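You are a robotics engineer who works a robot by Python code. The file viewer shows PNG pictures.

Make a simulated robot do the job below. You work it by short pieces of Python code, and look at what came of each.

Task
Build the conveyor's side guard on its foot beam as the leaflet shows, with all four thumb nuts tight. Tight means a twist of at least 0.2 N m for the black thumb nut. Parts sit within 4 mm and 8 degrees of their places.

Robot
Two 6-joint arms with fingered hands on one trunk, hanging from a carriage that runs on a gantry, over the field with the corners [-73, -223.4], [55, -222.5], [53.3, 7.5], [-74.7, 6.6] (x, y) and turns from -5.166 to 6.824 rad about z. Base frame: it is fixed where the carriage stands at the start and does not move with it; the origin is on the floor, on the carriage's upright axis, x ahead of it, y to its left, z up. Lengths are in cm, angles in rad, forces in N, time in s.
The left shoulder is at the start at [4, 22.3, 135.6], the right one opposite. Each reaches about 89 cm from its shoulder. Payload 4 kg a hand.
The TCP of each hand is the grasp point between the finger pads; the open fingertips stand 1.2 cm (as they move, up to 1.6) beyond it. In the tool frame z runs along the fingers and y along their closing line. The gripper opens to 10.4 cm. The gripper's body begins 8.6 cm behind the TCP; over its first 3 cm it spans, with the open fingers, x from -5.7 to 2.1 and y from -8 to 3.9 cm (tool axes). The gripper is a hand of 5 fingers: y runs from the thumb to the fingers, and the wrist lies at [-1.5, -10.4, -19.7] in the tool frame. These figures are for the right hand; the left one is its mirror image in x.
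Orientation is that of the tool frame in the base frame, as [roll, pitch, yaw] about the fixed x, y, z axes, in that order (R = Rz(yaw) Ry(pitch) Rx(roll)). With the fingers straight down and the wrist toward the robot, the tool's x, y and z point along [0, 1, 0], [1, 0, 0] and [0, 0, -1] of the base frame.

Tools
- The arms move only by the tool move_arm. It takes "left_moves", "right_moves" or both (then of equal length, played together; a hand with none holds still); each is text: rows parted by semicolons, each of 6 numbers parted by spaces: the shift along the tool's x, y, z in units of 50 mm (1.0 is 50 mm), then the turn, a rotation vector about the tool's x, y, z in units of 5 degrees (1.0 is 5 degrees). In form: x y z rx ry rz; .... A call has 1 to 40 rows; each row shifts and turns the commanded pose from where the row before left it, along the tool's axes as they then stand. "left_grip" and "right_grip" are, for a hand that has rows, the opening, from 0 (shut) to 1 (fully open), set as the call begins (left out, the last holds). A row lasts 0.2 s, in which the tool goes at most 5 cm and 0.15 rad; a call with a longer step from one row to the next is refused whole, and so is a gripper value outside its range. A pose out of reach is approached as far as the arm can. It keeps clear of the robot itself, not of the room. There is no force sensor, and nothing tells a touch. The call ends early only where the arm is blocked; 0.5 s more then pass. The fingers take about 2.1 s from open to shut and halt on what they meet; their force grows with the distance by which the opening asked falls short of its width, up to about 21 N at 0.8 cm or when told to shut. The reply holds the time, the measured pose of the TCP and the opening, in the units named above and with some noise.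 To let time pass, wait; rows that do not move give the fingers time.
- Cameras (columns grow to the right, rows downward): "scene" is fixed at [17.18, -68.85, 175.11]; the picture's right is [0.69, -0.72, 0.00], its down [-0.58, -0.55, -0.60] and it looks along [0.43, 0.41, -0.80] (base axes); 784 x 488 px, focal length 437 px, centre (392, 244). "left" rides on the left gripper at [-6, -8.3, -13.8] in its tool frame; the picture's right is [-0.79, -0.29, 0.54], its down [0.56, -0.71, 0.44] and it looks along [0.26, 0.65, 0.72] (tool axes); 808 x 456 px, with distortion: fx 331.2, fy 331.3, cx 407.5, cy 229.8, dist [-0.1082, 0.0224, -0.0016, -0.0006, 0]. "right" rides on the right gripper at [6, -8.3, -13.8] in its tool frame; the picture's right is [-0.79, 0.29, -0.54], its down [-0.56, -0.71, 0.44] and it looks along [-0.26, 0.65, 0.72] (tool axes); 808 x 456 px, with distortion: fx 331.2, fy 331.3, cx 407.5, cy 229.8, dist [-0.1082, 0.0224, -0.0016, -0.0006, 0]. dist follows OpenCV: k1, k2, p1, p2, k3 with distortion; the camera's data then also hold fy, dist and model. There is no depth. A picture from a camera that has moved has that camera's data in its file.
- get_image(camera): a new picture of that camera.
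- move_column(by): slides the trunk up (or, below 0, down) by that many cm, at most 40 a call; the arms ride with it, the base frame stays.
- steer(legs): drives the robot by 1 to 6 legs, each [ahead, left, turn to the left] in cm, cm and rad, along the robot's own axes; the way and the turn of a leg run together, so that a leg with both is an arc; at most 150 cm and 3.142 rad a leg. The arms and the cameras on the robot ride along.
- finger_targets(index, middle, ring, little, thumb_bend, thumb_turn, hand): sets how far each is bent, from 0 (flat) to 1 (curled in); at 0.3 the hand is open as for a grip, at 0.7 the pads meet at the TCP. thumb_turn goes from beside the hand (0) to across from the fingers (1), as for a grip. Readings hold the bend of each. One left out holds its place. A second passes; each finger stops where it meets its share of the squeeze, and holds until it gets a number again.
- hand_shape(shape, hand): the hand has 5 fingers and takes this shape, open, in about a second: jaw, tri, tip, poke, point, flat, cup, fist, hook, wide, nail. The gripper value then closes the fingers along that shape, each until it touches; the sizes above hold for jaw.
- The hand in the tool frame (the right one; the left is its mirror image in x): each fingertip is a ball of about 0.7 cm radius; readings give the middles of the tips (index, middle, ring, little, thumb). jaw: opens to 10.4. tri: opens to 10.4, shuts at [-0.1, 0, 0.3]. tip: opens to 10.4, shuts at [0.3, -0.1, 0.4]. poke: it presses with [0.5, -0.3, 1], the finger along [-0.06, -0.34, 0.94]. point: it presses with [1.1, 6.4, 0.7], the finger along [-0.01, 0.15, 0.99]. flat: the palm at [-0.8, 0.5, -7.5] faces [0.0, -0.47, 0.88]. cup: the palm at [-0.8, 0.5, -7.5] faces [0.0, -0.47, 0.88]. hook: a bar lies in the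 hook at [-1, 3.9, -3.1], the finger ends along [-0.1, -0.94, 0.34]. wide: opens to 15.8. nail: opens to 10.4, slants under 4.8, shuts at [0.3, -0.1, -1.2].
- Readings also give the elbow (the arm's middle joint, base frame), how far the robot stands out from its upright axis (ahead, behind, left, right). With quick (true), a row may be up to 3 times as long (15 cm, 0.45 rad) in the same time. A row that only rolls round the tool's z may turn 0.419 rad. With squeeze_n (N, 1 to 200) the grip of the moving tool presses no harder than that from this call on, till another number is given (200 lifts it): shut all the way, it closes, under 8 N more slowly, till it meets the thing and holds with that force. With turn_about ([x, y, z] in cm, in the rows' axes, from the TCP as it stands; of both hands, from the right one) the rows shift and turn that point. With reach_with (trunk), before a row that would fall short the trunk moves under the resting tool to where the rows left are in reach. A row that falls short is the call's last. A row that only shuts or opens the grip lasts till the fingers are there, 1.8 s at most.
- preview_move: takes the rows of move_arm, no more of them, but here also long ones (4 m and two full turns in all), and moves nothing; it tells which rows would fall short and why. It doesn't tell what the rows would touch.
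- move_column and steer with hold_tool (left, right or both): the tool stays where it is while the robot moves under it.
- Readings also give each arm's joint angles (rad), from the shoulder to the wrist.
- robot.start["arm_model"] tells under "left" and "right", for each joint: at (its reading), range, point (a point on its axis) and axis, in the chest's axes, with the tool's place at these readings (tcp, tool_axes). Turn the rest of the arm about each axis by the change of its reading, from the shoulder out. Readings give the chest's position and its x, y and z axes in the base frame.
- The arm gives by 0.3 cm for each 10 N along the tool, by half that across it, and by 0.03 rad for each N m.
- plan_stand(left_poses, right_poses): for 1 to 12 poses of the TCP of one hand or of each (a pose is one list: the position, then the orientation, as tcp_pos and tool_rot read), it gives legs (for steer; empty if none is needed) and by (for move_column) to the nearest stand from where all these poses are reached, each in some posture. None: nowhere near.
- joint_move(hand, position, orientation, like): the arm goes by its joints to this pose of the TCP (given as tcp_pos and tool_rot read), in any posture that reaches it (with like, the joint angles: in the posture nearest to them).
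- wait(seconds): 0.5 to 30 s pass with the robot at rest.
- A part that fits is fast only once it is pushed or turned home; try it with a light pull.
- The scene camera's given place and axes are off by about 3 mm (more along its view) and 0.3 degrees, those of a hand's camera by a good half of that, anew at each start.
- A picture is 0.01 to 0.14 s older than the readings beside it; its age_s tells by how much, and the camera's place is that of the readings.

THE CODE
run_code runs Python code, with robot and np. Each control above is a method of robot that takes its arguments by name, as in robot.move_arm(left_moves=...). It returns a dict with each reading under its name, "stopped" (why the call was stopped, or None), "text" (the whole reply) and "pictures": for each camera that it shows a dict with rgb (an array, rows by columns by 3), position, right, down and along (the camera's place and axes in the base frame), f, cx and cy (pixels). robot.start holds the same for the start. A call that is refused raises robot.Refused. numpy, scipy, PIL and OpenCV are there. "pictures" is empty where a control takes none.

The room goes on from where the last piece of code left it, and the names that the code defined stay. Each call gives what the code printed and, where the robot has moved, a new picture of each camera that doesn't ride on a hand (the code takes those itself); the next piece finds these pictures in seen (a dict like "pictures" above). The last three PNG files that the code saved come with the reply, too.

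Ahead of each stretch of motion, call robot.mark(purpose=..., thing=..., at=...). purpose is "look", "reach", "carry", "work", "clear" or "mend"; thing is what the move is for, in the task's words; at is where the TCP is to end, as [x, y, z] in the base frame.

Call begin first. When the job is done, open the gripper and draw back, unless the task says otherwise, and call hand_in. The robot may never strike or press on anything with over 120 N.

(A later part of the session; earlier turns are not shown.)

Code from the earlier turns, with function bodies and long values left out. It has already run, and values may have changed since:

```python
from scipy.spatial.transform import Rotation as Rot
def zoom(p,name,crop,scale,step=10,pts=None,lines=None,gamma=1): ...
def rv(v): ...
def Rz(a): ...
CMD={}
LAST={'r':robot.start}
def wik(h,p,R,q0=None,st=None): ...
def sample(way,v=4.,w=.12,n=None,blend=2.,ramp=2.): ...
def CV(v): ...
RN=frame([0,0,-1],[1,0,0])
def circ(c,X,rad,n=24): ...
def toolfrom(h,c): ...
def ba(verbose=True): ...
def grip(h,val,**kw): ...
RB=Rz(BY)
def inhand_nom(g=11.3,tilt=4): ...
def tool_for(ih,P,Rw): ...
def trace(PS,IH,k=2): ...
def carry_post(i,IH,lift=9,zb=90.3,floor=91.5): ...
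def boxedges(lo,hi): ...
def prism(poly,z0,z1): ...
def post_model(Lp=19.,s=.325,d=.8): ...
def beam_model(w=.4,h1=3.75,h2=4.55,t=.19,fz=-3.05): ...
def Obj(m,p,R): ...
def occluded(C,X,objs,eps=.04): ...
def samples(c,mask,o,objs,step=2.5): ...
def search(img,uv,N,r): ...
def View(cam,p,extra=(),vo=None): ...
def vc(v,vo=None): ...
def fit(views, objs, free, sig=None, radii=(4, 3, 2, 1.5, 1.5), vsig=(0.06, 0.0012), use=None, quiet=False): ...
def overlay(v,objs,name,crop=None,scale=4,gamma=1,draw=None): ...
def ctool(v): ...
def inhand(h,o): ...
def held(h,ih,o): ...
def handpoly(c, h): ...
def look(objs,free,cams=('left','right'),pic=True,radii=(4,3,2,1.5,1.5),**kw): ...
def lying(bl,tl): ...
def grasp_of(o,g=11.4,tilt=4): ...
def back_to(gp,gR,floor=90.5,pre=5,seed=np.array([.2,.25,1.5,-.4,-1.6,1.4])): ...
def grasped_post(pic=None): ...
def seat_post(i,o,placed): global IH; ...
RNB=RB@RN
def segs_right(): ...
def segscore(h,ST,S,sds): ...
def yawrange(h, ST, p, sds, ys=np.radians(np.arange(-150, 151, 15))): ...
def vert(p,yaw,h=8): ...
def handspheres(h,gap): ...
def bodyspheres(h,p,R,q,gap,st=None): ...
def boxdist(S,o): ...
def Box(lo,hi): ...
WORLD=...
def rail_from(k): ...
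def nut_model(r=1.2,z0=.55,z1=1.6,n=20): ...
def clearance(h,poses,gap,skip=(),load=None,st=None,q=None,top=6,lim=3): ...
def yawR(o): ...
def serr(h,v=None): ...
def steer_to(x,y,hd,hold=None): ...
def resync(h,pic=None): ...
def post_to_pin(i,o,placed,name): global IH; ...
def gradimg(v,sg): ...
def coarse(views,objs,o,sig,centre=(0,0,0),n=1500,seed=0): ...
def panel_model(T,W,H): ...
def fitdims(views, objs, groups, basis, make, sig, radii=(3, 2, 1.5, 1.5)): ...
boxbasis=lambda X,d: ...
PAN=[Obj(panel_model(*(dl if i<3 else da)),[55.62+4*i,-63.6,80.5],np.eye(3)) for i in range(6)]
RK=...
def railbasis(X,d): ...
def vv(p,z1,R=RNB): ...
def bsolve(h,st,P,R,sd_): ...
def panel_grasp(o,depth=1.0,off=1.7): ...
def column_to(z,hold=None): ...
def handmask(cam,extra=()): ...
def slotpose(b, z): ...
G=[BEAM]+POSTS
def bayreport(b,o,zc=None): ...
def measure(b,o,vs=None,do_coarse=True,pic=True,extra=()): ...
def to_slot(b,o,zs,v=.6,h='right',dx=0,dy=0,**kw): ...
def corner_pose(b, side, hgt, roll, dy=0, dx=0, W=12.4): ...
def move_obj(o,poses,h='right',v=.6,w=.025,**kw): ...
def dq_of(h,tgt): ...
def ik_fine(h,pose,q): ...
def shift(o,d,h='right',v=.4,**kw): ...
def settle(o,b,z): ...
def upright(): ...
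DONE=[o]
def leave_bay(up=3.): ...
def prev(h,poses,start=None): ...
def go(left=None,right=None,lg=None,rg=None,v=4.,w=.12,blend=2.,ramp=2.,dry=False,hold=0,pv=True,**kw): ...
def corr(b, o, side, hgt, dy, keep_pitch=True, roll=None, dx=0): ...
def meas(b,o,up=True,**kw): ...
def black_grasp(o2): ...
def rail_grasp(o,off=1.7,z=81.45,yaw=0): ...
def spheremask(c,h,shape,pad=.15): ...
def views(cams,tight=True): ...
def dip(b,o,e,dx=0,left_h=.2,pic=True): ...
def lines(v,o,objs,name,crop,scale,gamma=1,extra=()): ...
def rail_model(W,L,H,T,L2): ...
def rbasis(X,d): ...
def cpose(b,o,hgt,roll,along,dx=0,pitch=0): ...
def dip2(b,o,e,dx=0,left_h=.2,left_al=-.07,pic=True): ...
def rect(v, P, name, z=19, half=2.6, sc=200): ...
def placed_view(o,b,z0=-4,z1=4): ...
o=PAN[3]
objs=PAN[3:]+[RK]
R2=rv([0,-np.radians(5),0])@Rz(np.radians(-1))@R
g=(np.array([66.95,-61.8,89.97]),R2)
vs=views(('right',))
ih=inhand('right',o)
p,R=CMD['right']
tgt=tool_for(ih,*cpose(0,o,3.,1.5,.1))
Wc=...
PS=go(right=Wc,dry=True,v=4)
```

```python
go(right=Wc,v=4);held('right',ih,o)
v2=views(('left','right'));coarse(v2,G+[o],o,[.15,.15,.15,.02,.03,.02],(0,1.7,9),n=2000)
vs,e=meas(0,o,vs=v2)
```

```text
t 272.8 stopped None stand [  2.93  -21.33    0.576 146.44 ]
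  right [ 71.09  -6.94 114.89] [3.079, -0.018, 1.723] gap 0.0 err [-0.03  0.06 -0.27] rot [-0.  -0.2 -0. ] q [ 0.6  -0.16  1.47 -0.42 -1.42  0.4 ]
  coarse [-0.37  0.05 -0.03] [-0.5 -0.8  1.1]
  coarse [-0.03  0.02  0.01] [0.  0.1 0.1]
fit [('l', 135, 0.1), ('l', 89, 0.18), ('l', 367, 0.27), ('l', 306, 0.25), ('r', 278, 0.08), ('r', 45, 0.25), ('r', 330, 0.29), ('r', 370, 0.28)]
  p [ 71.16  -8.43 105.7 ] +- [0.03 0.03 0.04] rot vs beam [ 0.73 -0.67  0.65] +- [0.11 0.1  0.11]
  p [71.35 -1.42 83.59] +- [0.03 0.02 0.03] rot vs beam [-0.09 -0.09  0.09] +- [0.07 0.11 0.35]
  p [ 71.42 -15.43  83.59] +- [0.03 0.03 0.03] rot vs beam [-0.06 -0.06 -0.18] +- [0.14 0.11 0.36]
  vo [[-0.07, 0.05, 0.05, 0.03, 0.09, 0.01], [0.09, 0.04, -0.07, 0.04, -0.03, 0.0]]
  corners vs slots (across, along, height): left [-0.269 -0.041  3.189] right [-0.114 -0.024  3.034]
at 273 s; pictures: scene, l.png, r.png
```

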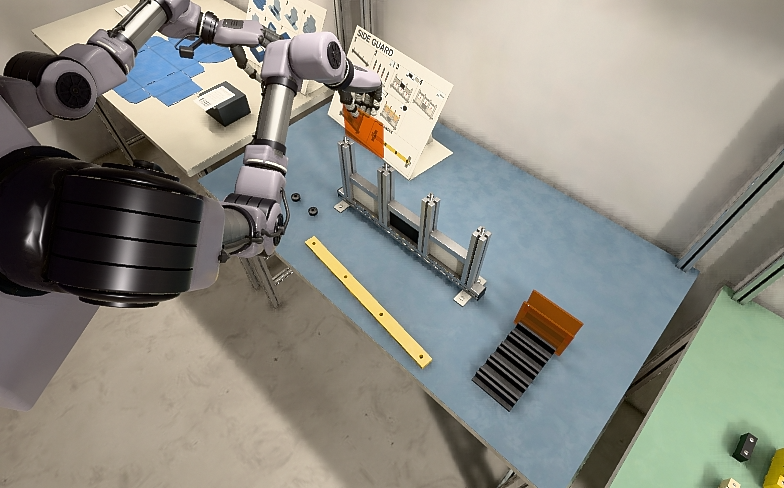

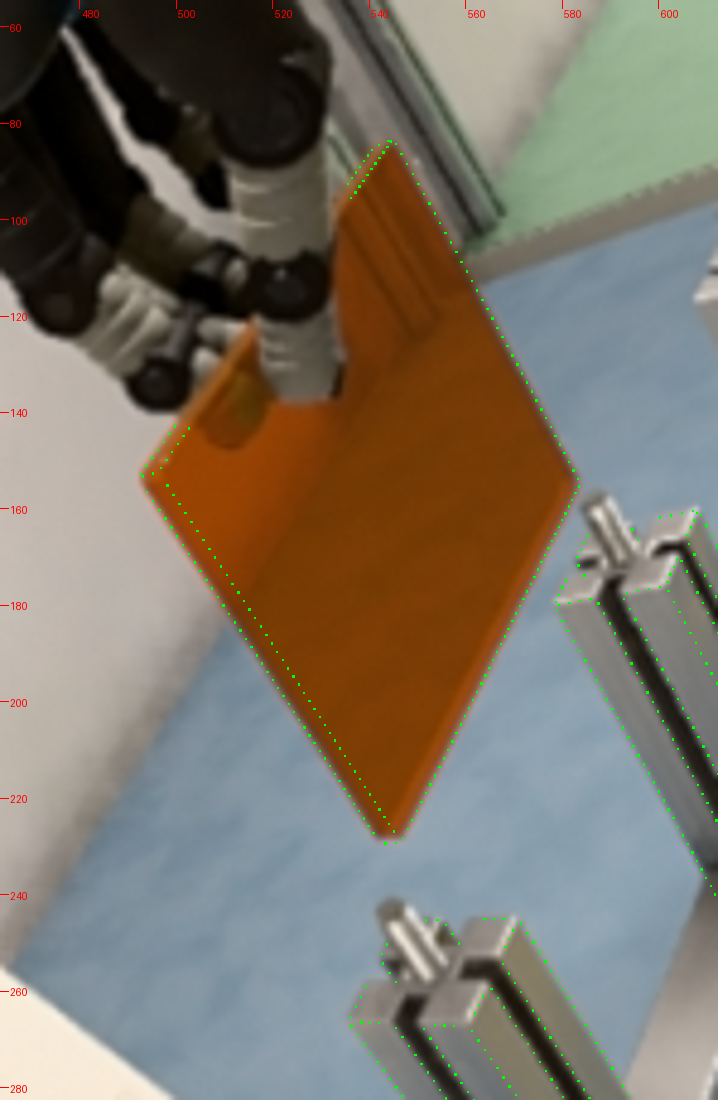

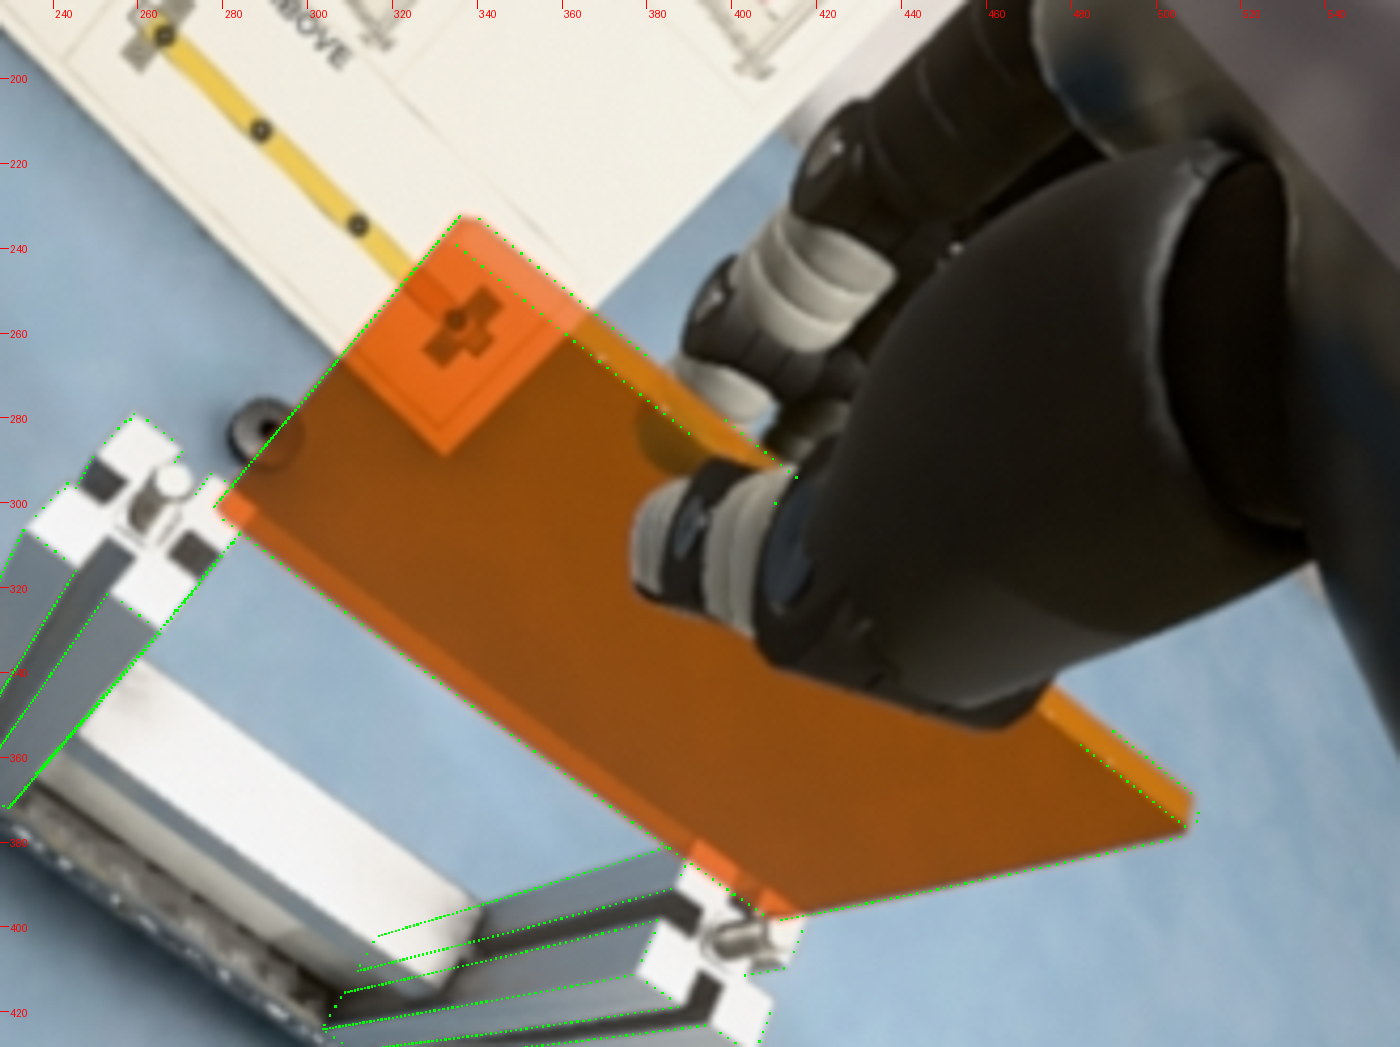

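```python
move_obj(o,[cpose(0,o,1.8,3.2,.2,dx=-.07,pitch=-.3),cpose(0,o,.5,3.2,.2,dx=-.07,pitch=-.3)],v=.7)
vs,e=meas(0,o)
```

```text
t 274.3 stopped None stand [  2.93  -21.33    0.576 146.44 ]
  right [ 71.4   -7.1  112.77] [3.077, -0.061, 1.715] gap 0.0 err [ 0.08  0.08 -0.18] rot [-0.  -0.4  0.2] q [ 0.57 -0.13  1.46 -0.37 -1.36  0.44]
  coarse [ 0.15 -0.16 -0.09] [-0.5  0.2 -0.1]
fit [('l', 126, 0.1), ('l', 84, 0.13), ('l', 369, 0.27), ('l', 297, 0.25), ('r', 279, 0.08), ('r', 45, 0.24), ('r', 421, 0.46), ('r', 375, 0.28)]
  p [ 71.4   -8.28 103.45] +- [0.03 0.03 0.04] rot vs beam [ 3.15 -0.23 -0.02] +- [0.12 0.1  0.11]
  p [71.34 -1.44 83.6 ] +- [0.03 0.02 0.03] rot vs beam [-0.08 -0.07  0.4 ] +- [0.07 0.1  0.32]
  p [ 71.41 -15.44  83.59] +- [0.03 0.03 0.03] rot vs beam [ 0.07 -0.01 -0.11] +- [0.14 0.11 0.34]
  vo [[-0.08, 0.03, 0.02, 0.01, 0.07, -0.01], [-0.01, -0.03, 0.01, -0.06, 0.03, -0.05]]
  corners vs slots (across, along, height): left [0.02  0.116 1.191] right [0.042 0.193 0.518]
at 274 s; pictures: scene, l.png, r.png
```

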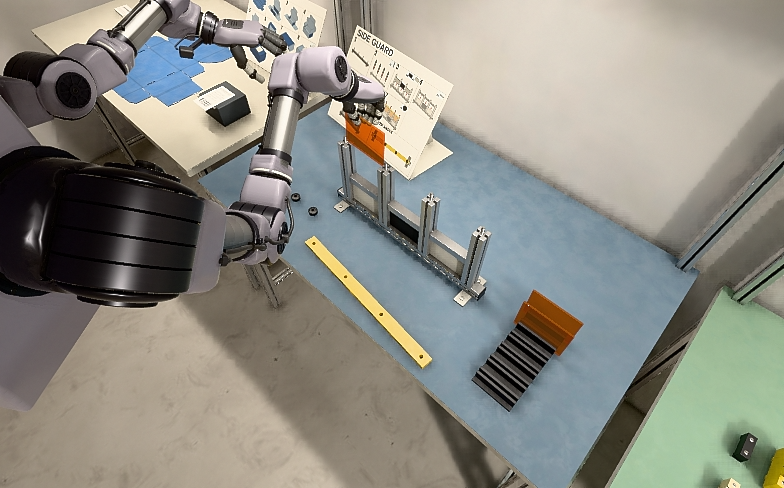

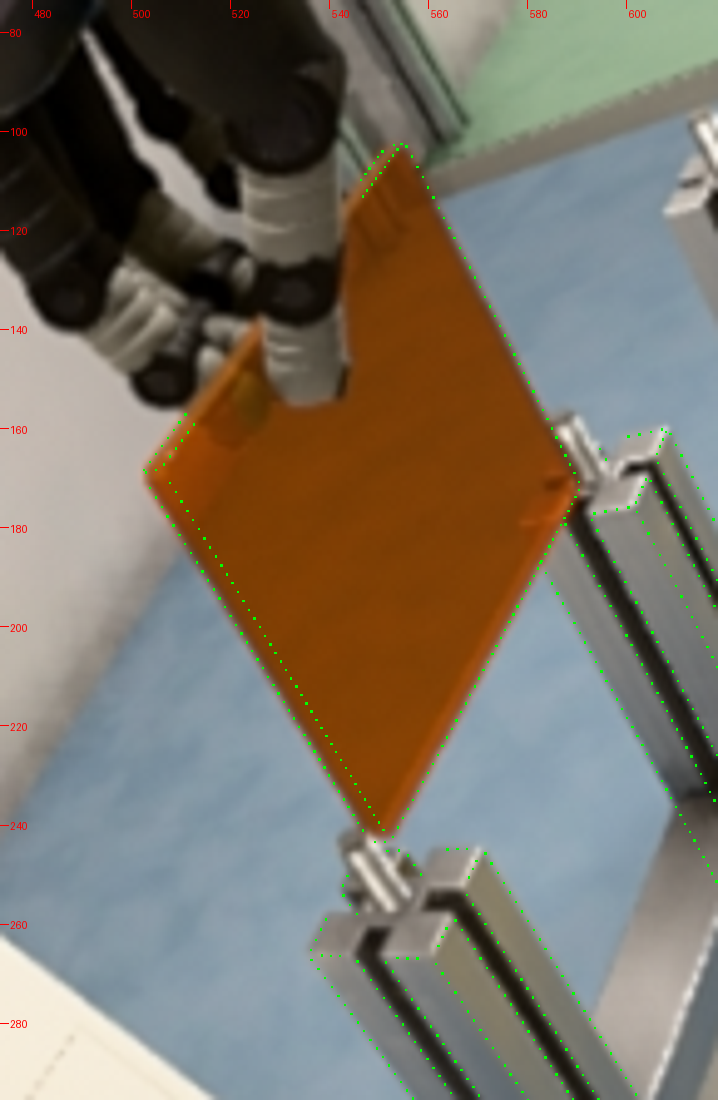

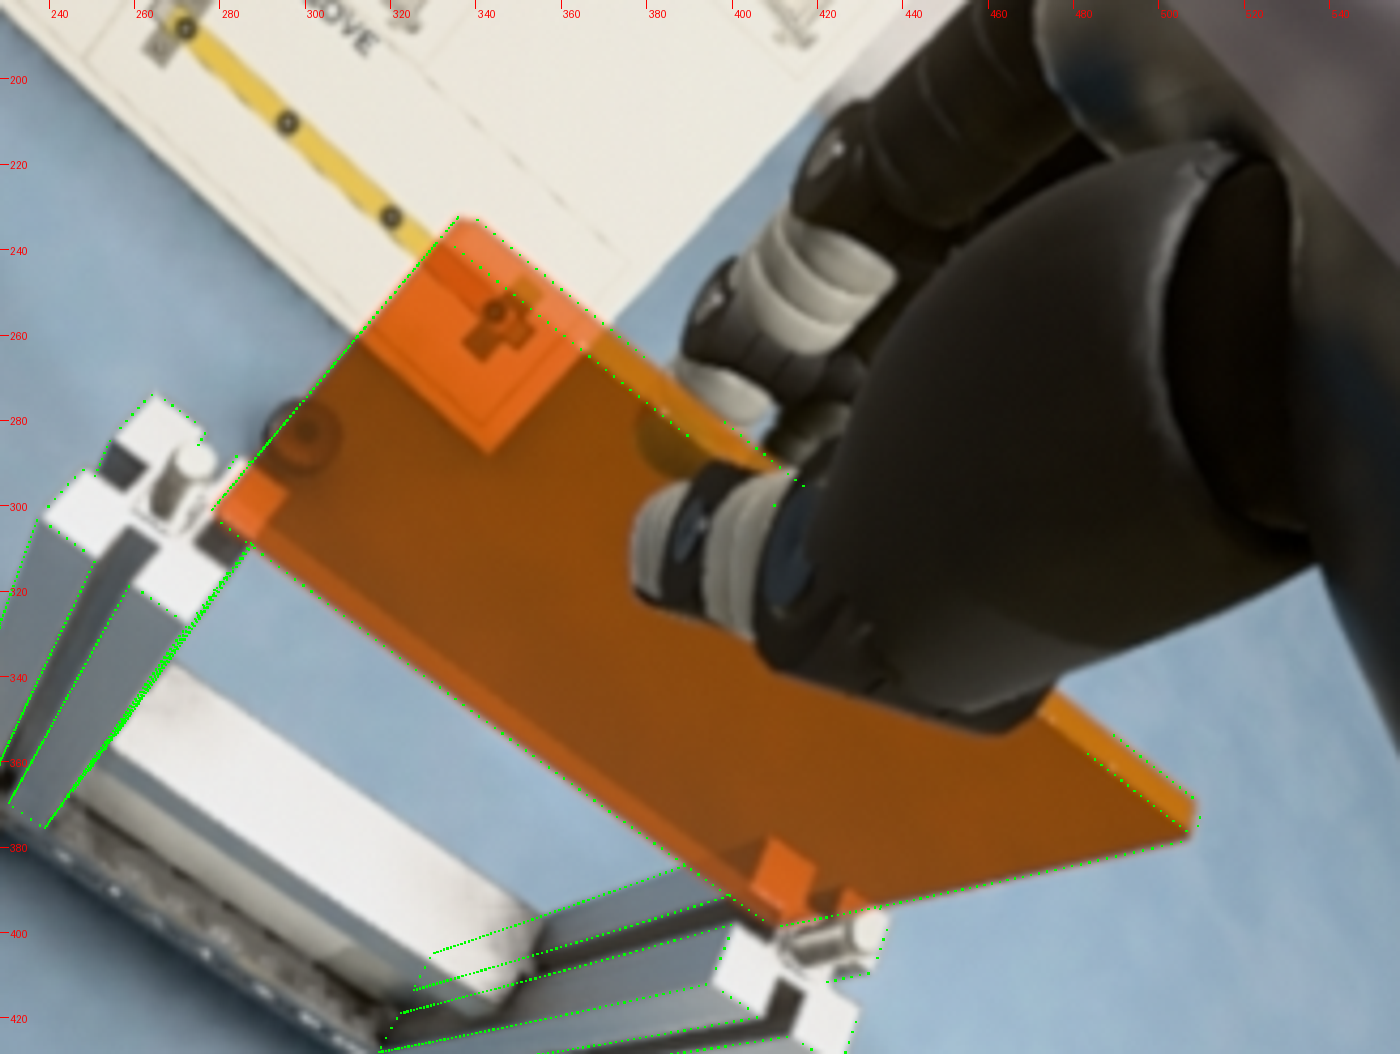

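```python
shift(o,np.array([-.01,0,-.42]),v=.25)
vs,e=meas(0,o,pic=False)
if -.04<e[1,0]<.075 and e[1,1]>.05:
    vs,e=dip2(0,o,e,left_h=.15,left_al=-.13)
```

```text
dq mrad [-5.4  0.5 -5.6 -0.3 10.5  3.4]
t 275.6 stopped None stand [  2.94  -21.33    0.576 146.44 ]
  right [ 71.42  -7.14 112.22] [3.077, -0.061, 1.717] gap 0.0 err [ 0.11  0.04 -0.31] rot [-0.  -0.4  0.3] q [ 0.56 -0.14  1.45 -0.38 -1.35  0.44]
  coarse [-0.11  0.1  -0.19] [0.1 0.5 0.2]
fit [('l', 121, 0.13), ('l', 88, 0.17), ('l', 364, 0.27), ('l', 293, 0.26), ('r', 276, 0.09), ('r', 46, 0.22), ('r', 428, 0.46), ('r', 366, 0.25)]
  p [ 71.32  -8.2  102.97] +- [0.03 0.03 0.04] rot vs beam [ 3.13 -0.26  0.08] +- [0.12 0.1  0.11]
  p [71.34 -1.43 83.59] +- [0.03 0.02 0.03] rot vs beam [-0.09 -0.06  0.43] +- [0.07 0.1  0.32]
  p [ 71.41 -15.43  83.59] +- [0.03 0.03 0.03] rot vs beam [ 0.02  0.02 -0.24] +- [0.14 0.11 0.34]
  vo [[-0.06, 0.05, 0.05, 0.02, 0.1, 0.0], [0.08, -0.02, -0.07, -0.0, -0.02, -0.02]]
  corners vs slots (across, along, height): left [-0.063  0.186  0.716] right [-0.032  0.24   0.038]
t 276.9 stopped None stand [  2.94  -21.33    0.576 146.44 ]
  right [ 71.46  -7.46 111.77] [3.077, -0.062, 1.716] gap 0.0 err [ 0.15  0.04 -0.2 ] rot [ 0.  -0.3  0.3] q [ 0.55 -0.13  1.45 -0.37 -1.34  0.44]
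  coarse [-0.    0.09  0.04] [1.  0.4 0.8]
fit [('l', 121, 0.16), ('l', 84, 0.1), ('l', 364, 0.26), ('l', 290, 0.27), ('r', 267, 0.13), ('r', 46, 0.21), ('r', 418, 0.46), ('r', 380, 0.26)]
  p [ 71.35  -8.43 102.41] +- [0.03 0.03 0.04] rot vs beam [4.13 0.02 0.65] +- [0.13 0.11 0.12]
  p [71.34 -1.42 83.59] +- [0.03 0.02 0.03] rot vs beam [-0.01 -0.06 -0.  ] +- [0.07 0.1  0.3 ]
  p [ 71.4  -15.43  83.59] +- [0.03 0.03 0.03] rot vs beam [ 0.04 -0.02 -0.18] +- [0.14 0.11 0.33]
  vo [[-0.08, 0.03, 0.03, 0.01, 0.08, -0.02], [0.04, 0.02, -0.02, -0.01, -0.0, 0.01]]
  corners vs slots (across, along, height): left [-0.091 -0.029  0.265] right [ 0.074  0.027 -0.626]
at 277 s; pictures: scene, l.png, r.png
```

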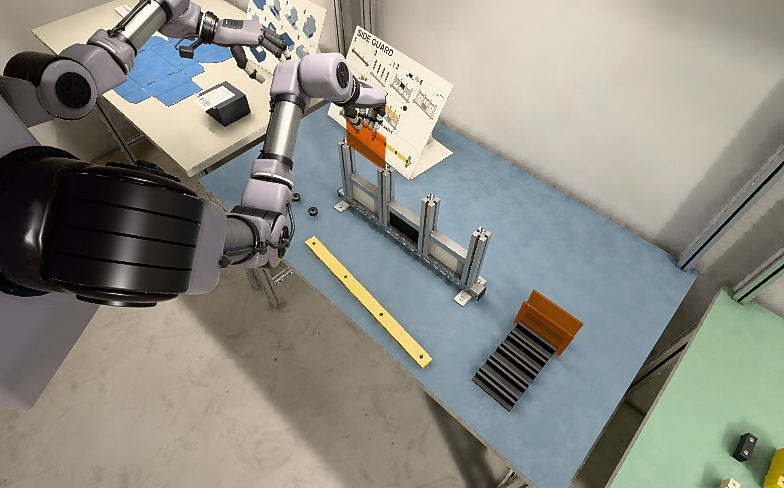

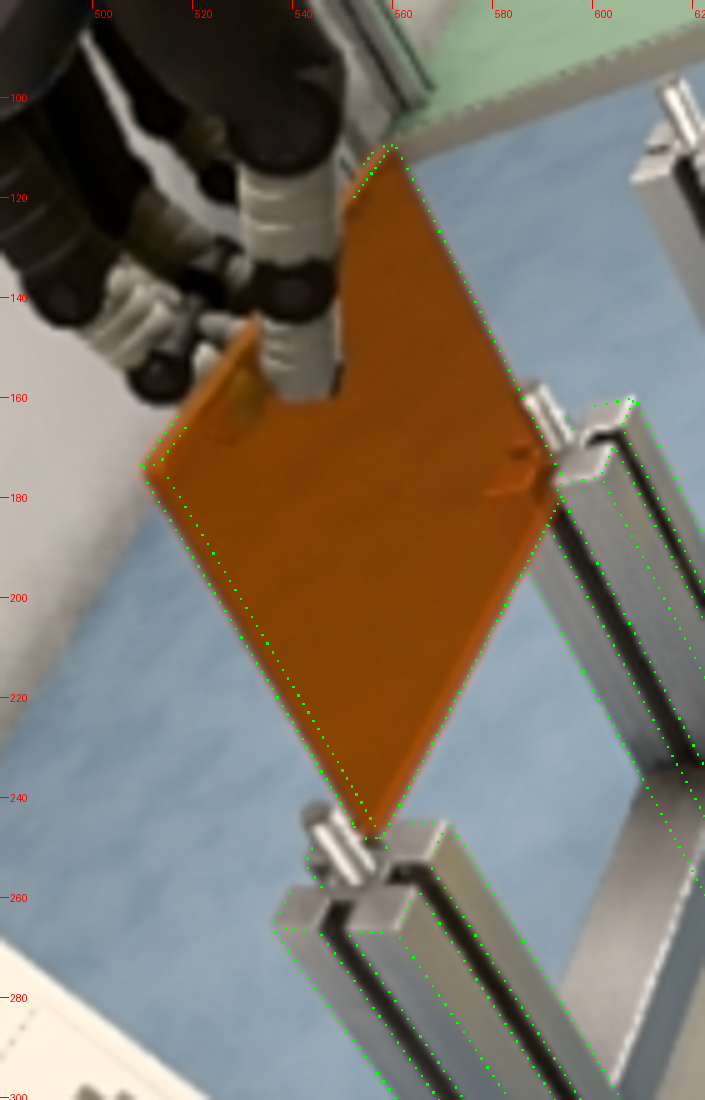

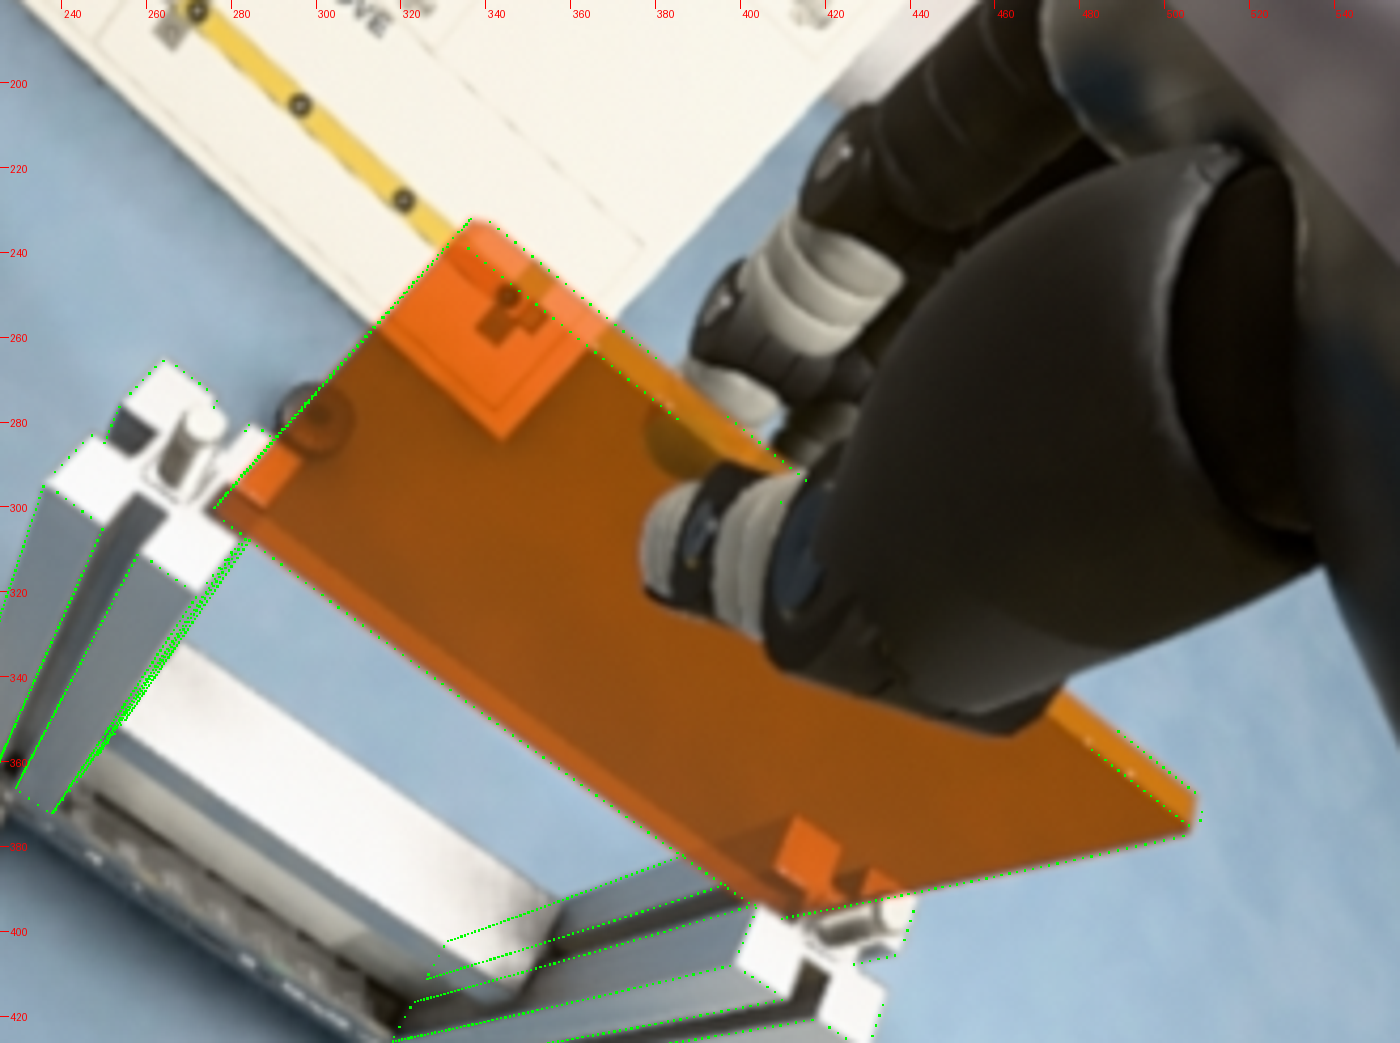

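```python
Lc=o['p']+o['R']@[0,-4,0];dR=rv([0,0,np.radians(-.55)])@rv([np.radians(-.3),0,0])
move_obj(o,[(Lc+dR@(o['p']-Lc)+[0,-.03,-.08],dR@o['R'])],v=.2,w=.01)
vs,e=meas(0,o,pic=False)
if -.05<e[0,0]<.07 and e[0,1]<0.02 and e[0,2]>-.03:
    shift(o,np.array([0,0,-.6]),v=.2)
    vs,e=meas(0,o)
```

```text
t 278.0 stopped None stand [  2.94  -21.33    0.576 146.44 ]
  right [ 71.47  -7.33 111.49] [3.087, -0.055, 1.707] gap 0.0 err [ 0.11  0.15 -0.37] rot [-0.1  0.2  0.3] q [ 0.56 -0.13  1.44 -0.38 -1.34  0.45]
  coarse [ 0.04 -0.24 -0.35] [-0.9  0.3 -1. ]
fit [('l', 121, 0.09), ('l', 83, 0.14), ('l', 365, 0.27), ('l', 292, 0.25), ('r', 273, 0.13), ('r', 46, 0.31), ('r', 412, 0.41), ('r', 365, 0.27)]
  p [ 71.37  -8.52 102.25] +- [0.03 0.03 0.04] rot vs beam [ 3.92 -0.03 -0.08] +- [0.12 0.11 0.11]
  p [71.34 -1.43 83.59] +- [0.03 0.02 0.03] rot vs beam [-0.   -0.16  0.03] +- [0.07 0.1  0.31]
  p [ 71.4  -15.44  83.6 ] +- [0.03 0.03 0.03] rot vs beam [ 0.31 -0.09 -0.14] +- [0.14 0.11 0.33]
  vo [[-0.04, 0.01, 0.02, -0.01, 0.1, -0.05], [-0.02, -0.14, 0.04, -0.07, 0.02, -0.06]]
  corners vs slots (across, along, height): left [ 0.045 -0.101  0.083] right [ 0.038  0.035 -0.771]
  dq mrad [-6.9  0.9 -9.3 -0.4 15.3  5.2]
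t 279.2 stopped None stand [  2.94  -21.33    0.576 146.44 ]
  right [ 71.42  -7.4  111.1 ] [3.087, -0.055, 1.707] gap 0.0 err [ 0.06  0.08 -0.16] rot [-0.1  0.2  0.3] q [ 0.55 -0.13  1.43 -0.38 -1.33  0.46]
  coarse [-0.06  0.08  0.02] [0.3 0.  0. ]
fit [('l', 116, 0.1), ('l', 84, 0.1), ('l', 363, 0.27), ('l', 289, 0.25), ('r', 269, 0.12), ('r', 46, 0.17), ('r', 429, 0.4), ('r', 366, 0.29)]
  p [ 71.3   -8.47 101.71] +- [0.03 0.03 0.04] rot vs beam [ 3.89  0.29 -0.18] +- [0.12 0.11 0.12]
  p [71.33 -1.42 83.59] +- [0.03 0.02 0.03] rot vs beam [ 0.   -0.05 -0.06] +- [0.07 0.1  0.3 ]
  p [ 71.41 -15.44  83.6 ] +- [0.03 0.03 0.03] rot vs beam [ 0.31 -0.04 -0.21] +- [0.14 0.11 0.33]
  vo [[-0.06, 0.02, 0.03, 0.01, 0.08, -0.02], [0.05, -0.01, 0.03, -0.02, -0.04, 0.01]]
  corners vs slots (across, along, height): left [-0.044 -0.067 -0.459] right [-0.07   0.08  -1.311]
at 279 s; pictures: scene, l.png, r.png
```

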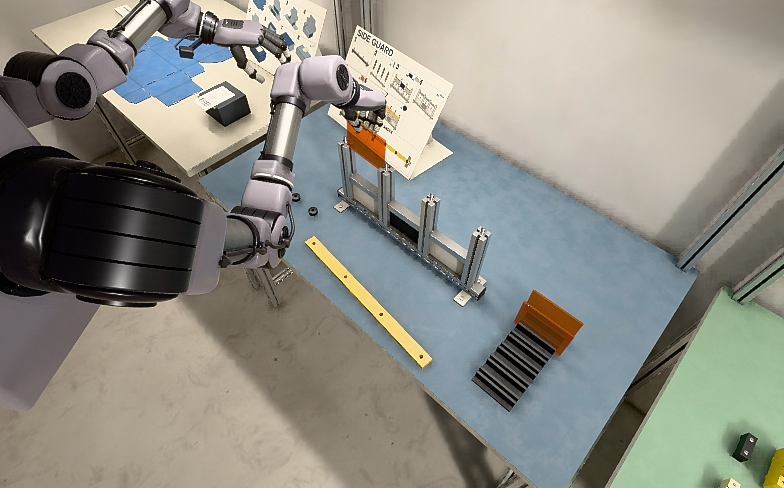

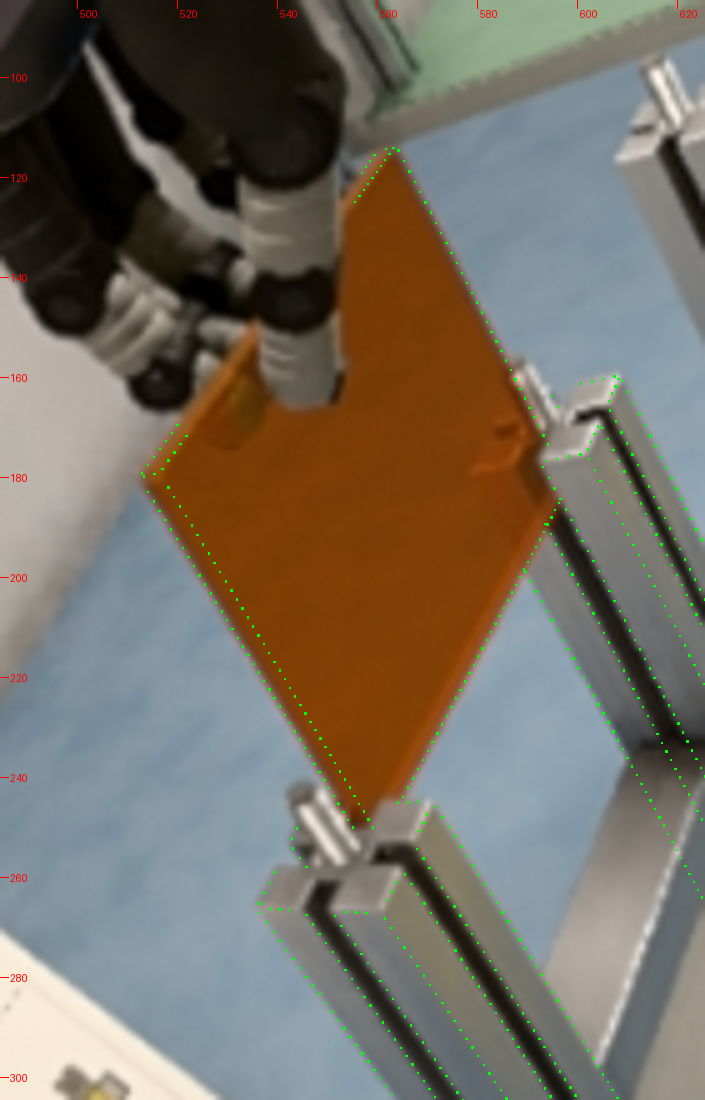

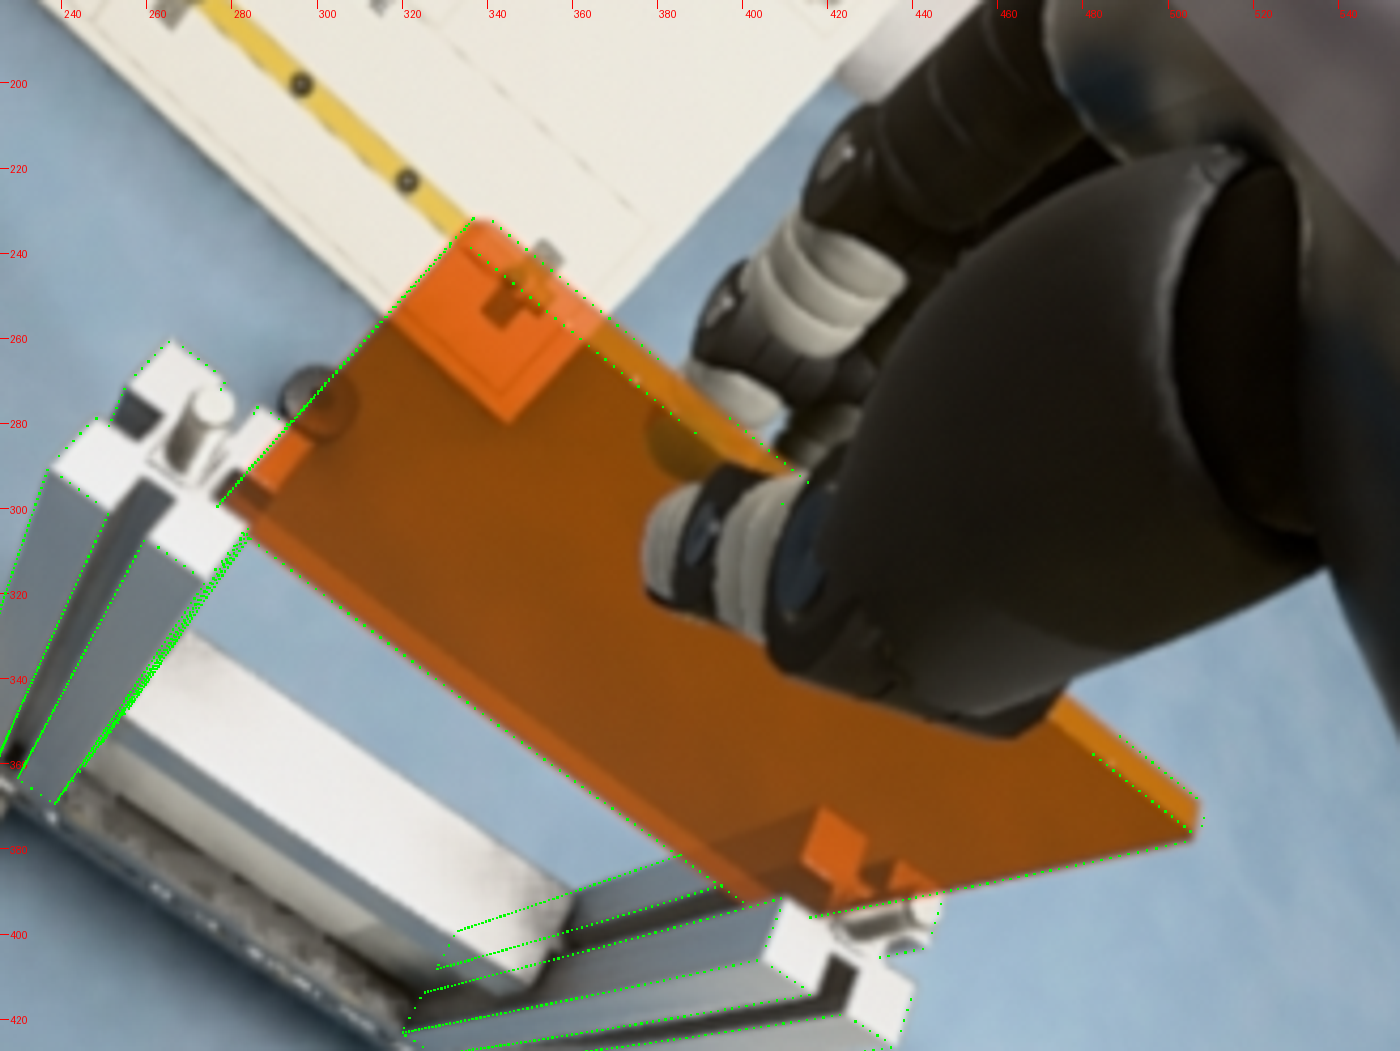

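```python
def finish_amber(b,o):
    upright();c,Rb=slotpose(b,102.6)
    move_obj(o,[(np.r_[c[:2],100.9],Rb@rv([np.radians(.9),0,0])),(np.r_[c[:2],99.5],Rb@rv([np.radians(.6),0,0]))],v=.6)
    vs,e=meas(b,o,pic=False)
    ok=abs(e[:,2]+3.1).max()<.35
    if ok:
        upright();ih=inhand('right',o);PP=[(np.r_[c[:2],98.],Rb),(np.r_[c[:2],92.6],Rb)]
        clearance('right',sample([CMD['right']]+[tool_for(ih,*P) for P in PP],1.),0)
        move_obj(o,PP,v=1.2)
    return placed_view(o,b,-2,11)
vs=finish_amber(0,o)
```

```text
t 280.9 stopped None stand [  2.94  -21.33    0.576 146.44 ]
  right [ 71.47  -6.82 108.58] [3.081, 0.003, 1.707] gap 0.0 err [ 0.09  0.06 -0.39] rot [-0.1 -0.3  0.2] q [ 0.55 -0.15  1.34 -0.46 -1.26  0.48]
  coarse [ 0.2  -0.1  -0.15] [ 0.2 -0.1  0.2]
fit [('l', 81, 0.11), ('l', 83, 0.15), ('l', 363, 0.27), ('l', 281, 0.26), ('r', 234, 0.14), ('r', 51, 0.27), ('r', 304, 0.33), ('r', 383, 0.3)]
  p [71.43 -8.38 99.44] +- [0.03 0.03 0.04] rot vs beam [ 0.48 -0.02 -0.02] +- [0.18 0.11 0.15]
  p [71.35 -1.43 83.58] +- [0.03 0.02 0.03] rot vs beam [ 0.04 -0.   -0.09] +- [0.07 0.1  0.37]
  p [ 71.42 -15.43  83.6 ] +- [0.03 0.03 0.03] rot vs beam [ 0.11  0.07 -0.16] +- [0.14 0.11 0.32]
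  vo [[-0.07, 0.01, 0.04, 0.03, 0.1, -0.0], [-0.09, -0.03, -0.09, -0.01, 0.08, -0.09]]
  corners vs slots (across, along, height): left [ 0.04  0.06 -3.09] right [ 0.043  0.079 -3.21 ]
  clearance: [('post2', 'tip', 2.1, 8), ('post1', 'tip', 2.4, 8)]
t 282.9 stopped None stand [  2.94  -21.33    0.576 146.44 ]
  right [ 71.36  -6.74 101.85] [3.088, 0.004, 1.707] gap 0.0 err [ 0.04  0.11 -0.27] rot [0.3 0.1 0.2] q [ 0.51 -0.14  1.18 -0.48 -1.09  0.56]
at 283 s; pictures: scene, l.png, r.png
```

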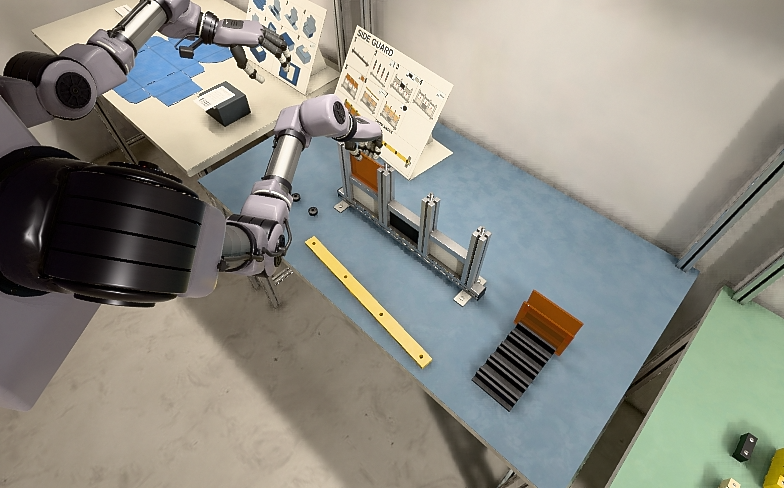

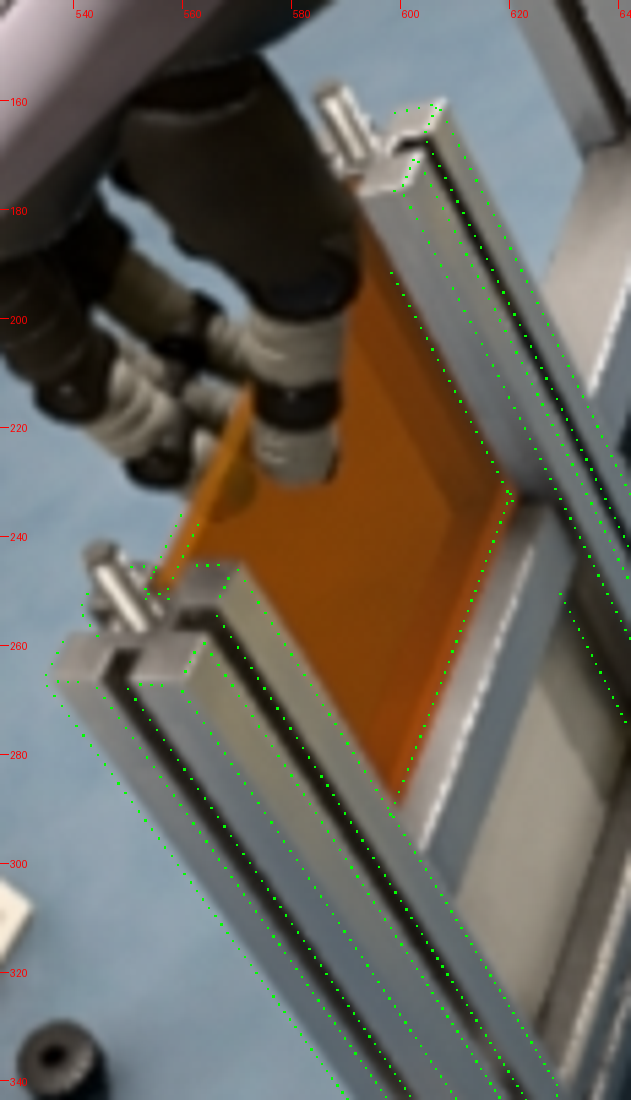

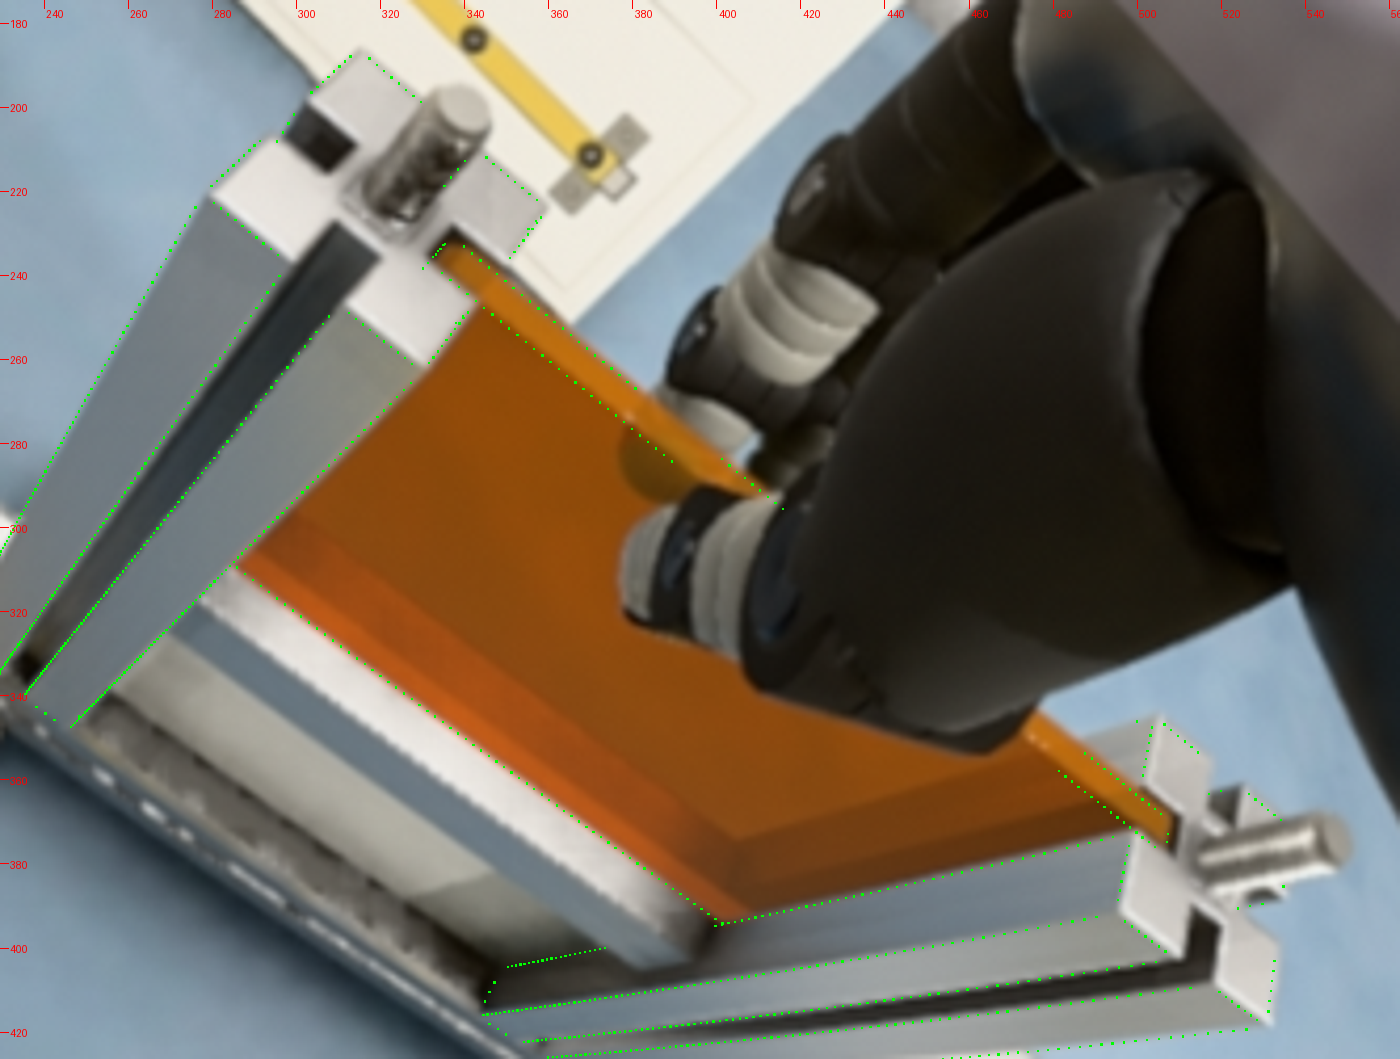

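```python
o=PAN[3];settle(o,0,92.6);DONE.append(o);WORLD['up1']=o
print(RNB.round(3),RN.round(3))
for i in (4,5): print(PAN[i]['p'].round(2),np.degrees(Rot.from_matrix(PAN[i]['R']).as_rotvec()).round(2),PAN[i]['m']['dims'])
print(list(WORLD))
o=PAN[4]
Rg=rv([0,np.radians(-5),0])@Rz(np.radians(4))@RNB
print(Rg.round(3))
top=o['p']+o['R'][:,2]*9.95;print(top)
p0,R0=CMD['right']
hov=(np.array([top[0]-.5-.3-.2,-61.8,92.55]),Rg)
path=[(p0+[-.15,0,2.6],R0),(np.array([69.5,-8,107.]),R0),(np.array([64.5,-20,106.5]),Rg),(np.array([63,-42,98.]),Rg),(np.array([66.5,-57,94.5]),Rg),hov]
PS=go(right=path,v=4,dry=True)
clearance('right',PS['right'],2.2)
```

```text
[[-0.007  1.     0.   ]
 [ 1.     0.007  0.   ]
 [ 0.     0.    -1.   ]] [[-0.  1.  0.]
 [ 1.  0.  0.]
 [ 0.  0. -1.]]
[ 71.86 -63.59  80.56] [-1.94 -0.18 -2.9 ] [ 0.5  12.4   9.95]
[ 75.75 -63.43  80.55] [ 0.01  0.07 -1.23] [ 0.5  12.4   9.95]
['beam', 'post4', 'post3', 'leaflet', 'table', 'nutA', 'nutB', 'nutC', 'nutD', 'cap', 'post2', 'post1', 'rackbase', 'pan4', 'pan5', 'low1', 'low3', 'low2', 'mid2', 'mid3', 'mid1', 'up1']
[[-0.077  0.993  0.087]
 [ 0.997  0.077  0.   ]
 [-0.007  0.087 -0.996]]
[ 71.832 -63.254  90.5  ]
right n 19 margin 0.25 smin 0.14 dq 0.27 q [-0.32  0.92  1.22  0.69 -0.36  0.48]
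  preview: every row is in reach
right fingertips at the last pose, as now bent (base frame): [[71.7, -61.1, 92.0], [71.7, -62.7, 92.2], [71.6, -64.4, 92.4], [71.5, -66.2, 93.7], [70.3, -61.9, 92.0]]
  clearance: [('up1', 'tip', 0.7, 0), ('pan4', 'tip', 1.2, 18), ('post2', 'tip', 2.2, 3), ('post1', 'tip', 2.3, 0), ('pan5', 'tip', 2.6, 18), ('post4', 'tip', 2.7, 12)]
at 283 s; pictures: scene
```

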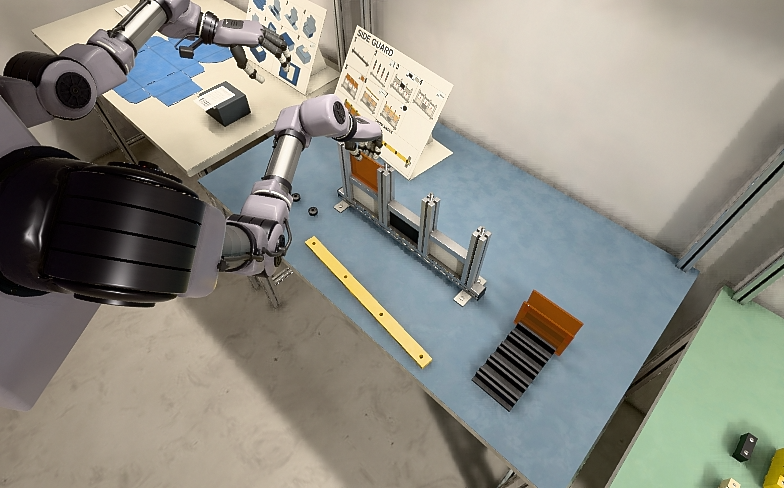

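```python
robot.mark(purpose='clear',thing='first amber panel',at=[69.5,-8,107])
grip('right',.19)
robot.mark(purpose='reach',thing='second amber panel',at=[float(x) for x in hov[0]])
go(right=path,v=4)
v2=views(('right','scene'))
o=PAN[4];objs=G+[RK,PAN[4],PAN[5]]
fit(v2,objs,[o,PAN[5]],use=[o,PAN[5]],sig=[[.4,.4,.1,.01,.05,.03]]*2)
overlay(v2[0],objs,'r.png',draw=[o,PAN[5]]);overlay(v2[1],objs,'s.png',draw=[o,PAN[5]])
for k in (4,5): print(PAN[k]['p']+PAN[k]['R'][:,2]*9.95)
print(toolfrom('right',v2[0]['p'])[0],CMD['right'][0])
```

```text
t 284.3 stopped None stand [  2.94  -21.33    0.576 146.44 ]
  right [ 71.37  -6.76 101.89] [3.088, 0.006, 1.707] gap 2.05 err [ 0.05  0.09 -0.23] rot [0.2 0.1 0.2] q [ 0.51 -0.14  1.18 -0.48 -1.09  0.56]
  tips [[0.67, 1.74, 0.42], [-0.97, 1.75, 0.53], [-2.71, 1.74, 0.08], [-4.77, 1.77, -1.21], [-0.03, -1.83, 0.29]] bend [0.62, 0.63, 0.62, 0.63, 0.62, 1.0]
t 288.5 stopped None stand [  2.95  -21.32    0.576 146.44 ]
  right [ 71.04 -61.76  92.34] [3.054, 0.005, 1.654] gap 2.04 err [ 0.21  0.04 -0.21] rot [ 0.1 -0.   0.4] q [-0.31  0.92  1.21  0.71 -0.36  0.44]
fit [('r', 197, 0.25), ('r', 124, 0.1), ('s', 57, 0.56), ('s', 40, 0.38)]
  p [ 72.1  -63.58  80.58] +- [0.08 0.06 0.07] rot vs beam [-2.28 -1.78 -1.82] +- [0.18 0.34 0.28]
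  p [ 75.76 -63.37  80.55] +- [0.15 0.06 0.1 ] rot vs beam [-0.15 -0.23 -0.77] +- [0.18 0.67 0.72]
  vo [[0.01, 0.01, 0.01, 0.0, -0.0, -0.0], [-0.02, 0.0, 0.01, -0.0, 0.04, -0.01]]
[ 71.794 -63.179  90.52 ]
[ 75.723 -63.347  90.501]
[ 70.975 -61.756  92.318] [ 70.832 -61.8    92.55 ]
at 289 s; pictures: scene, r.png, s.png
```

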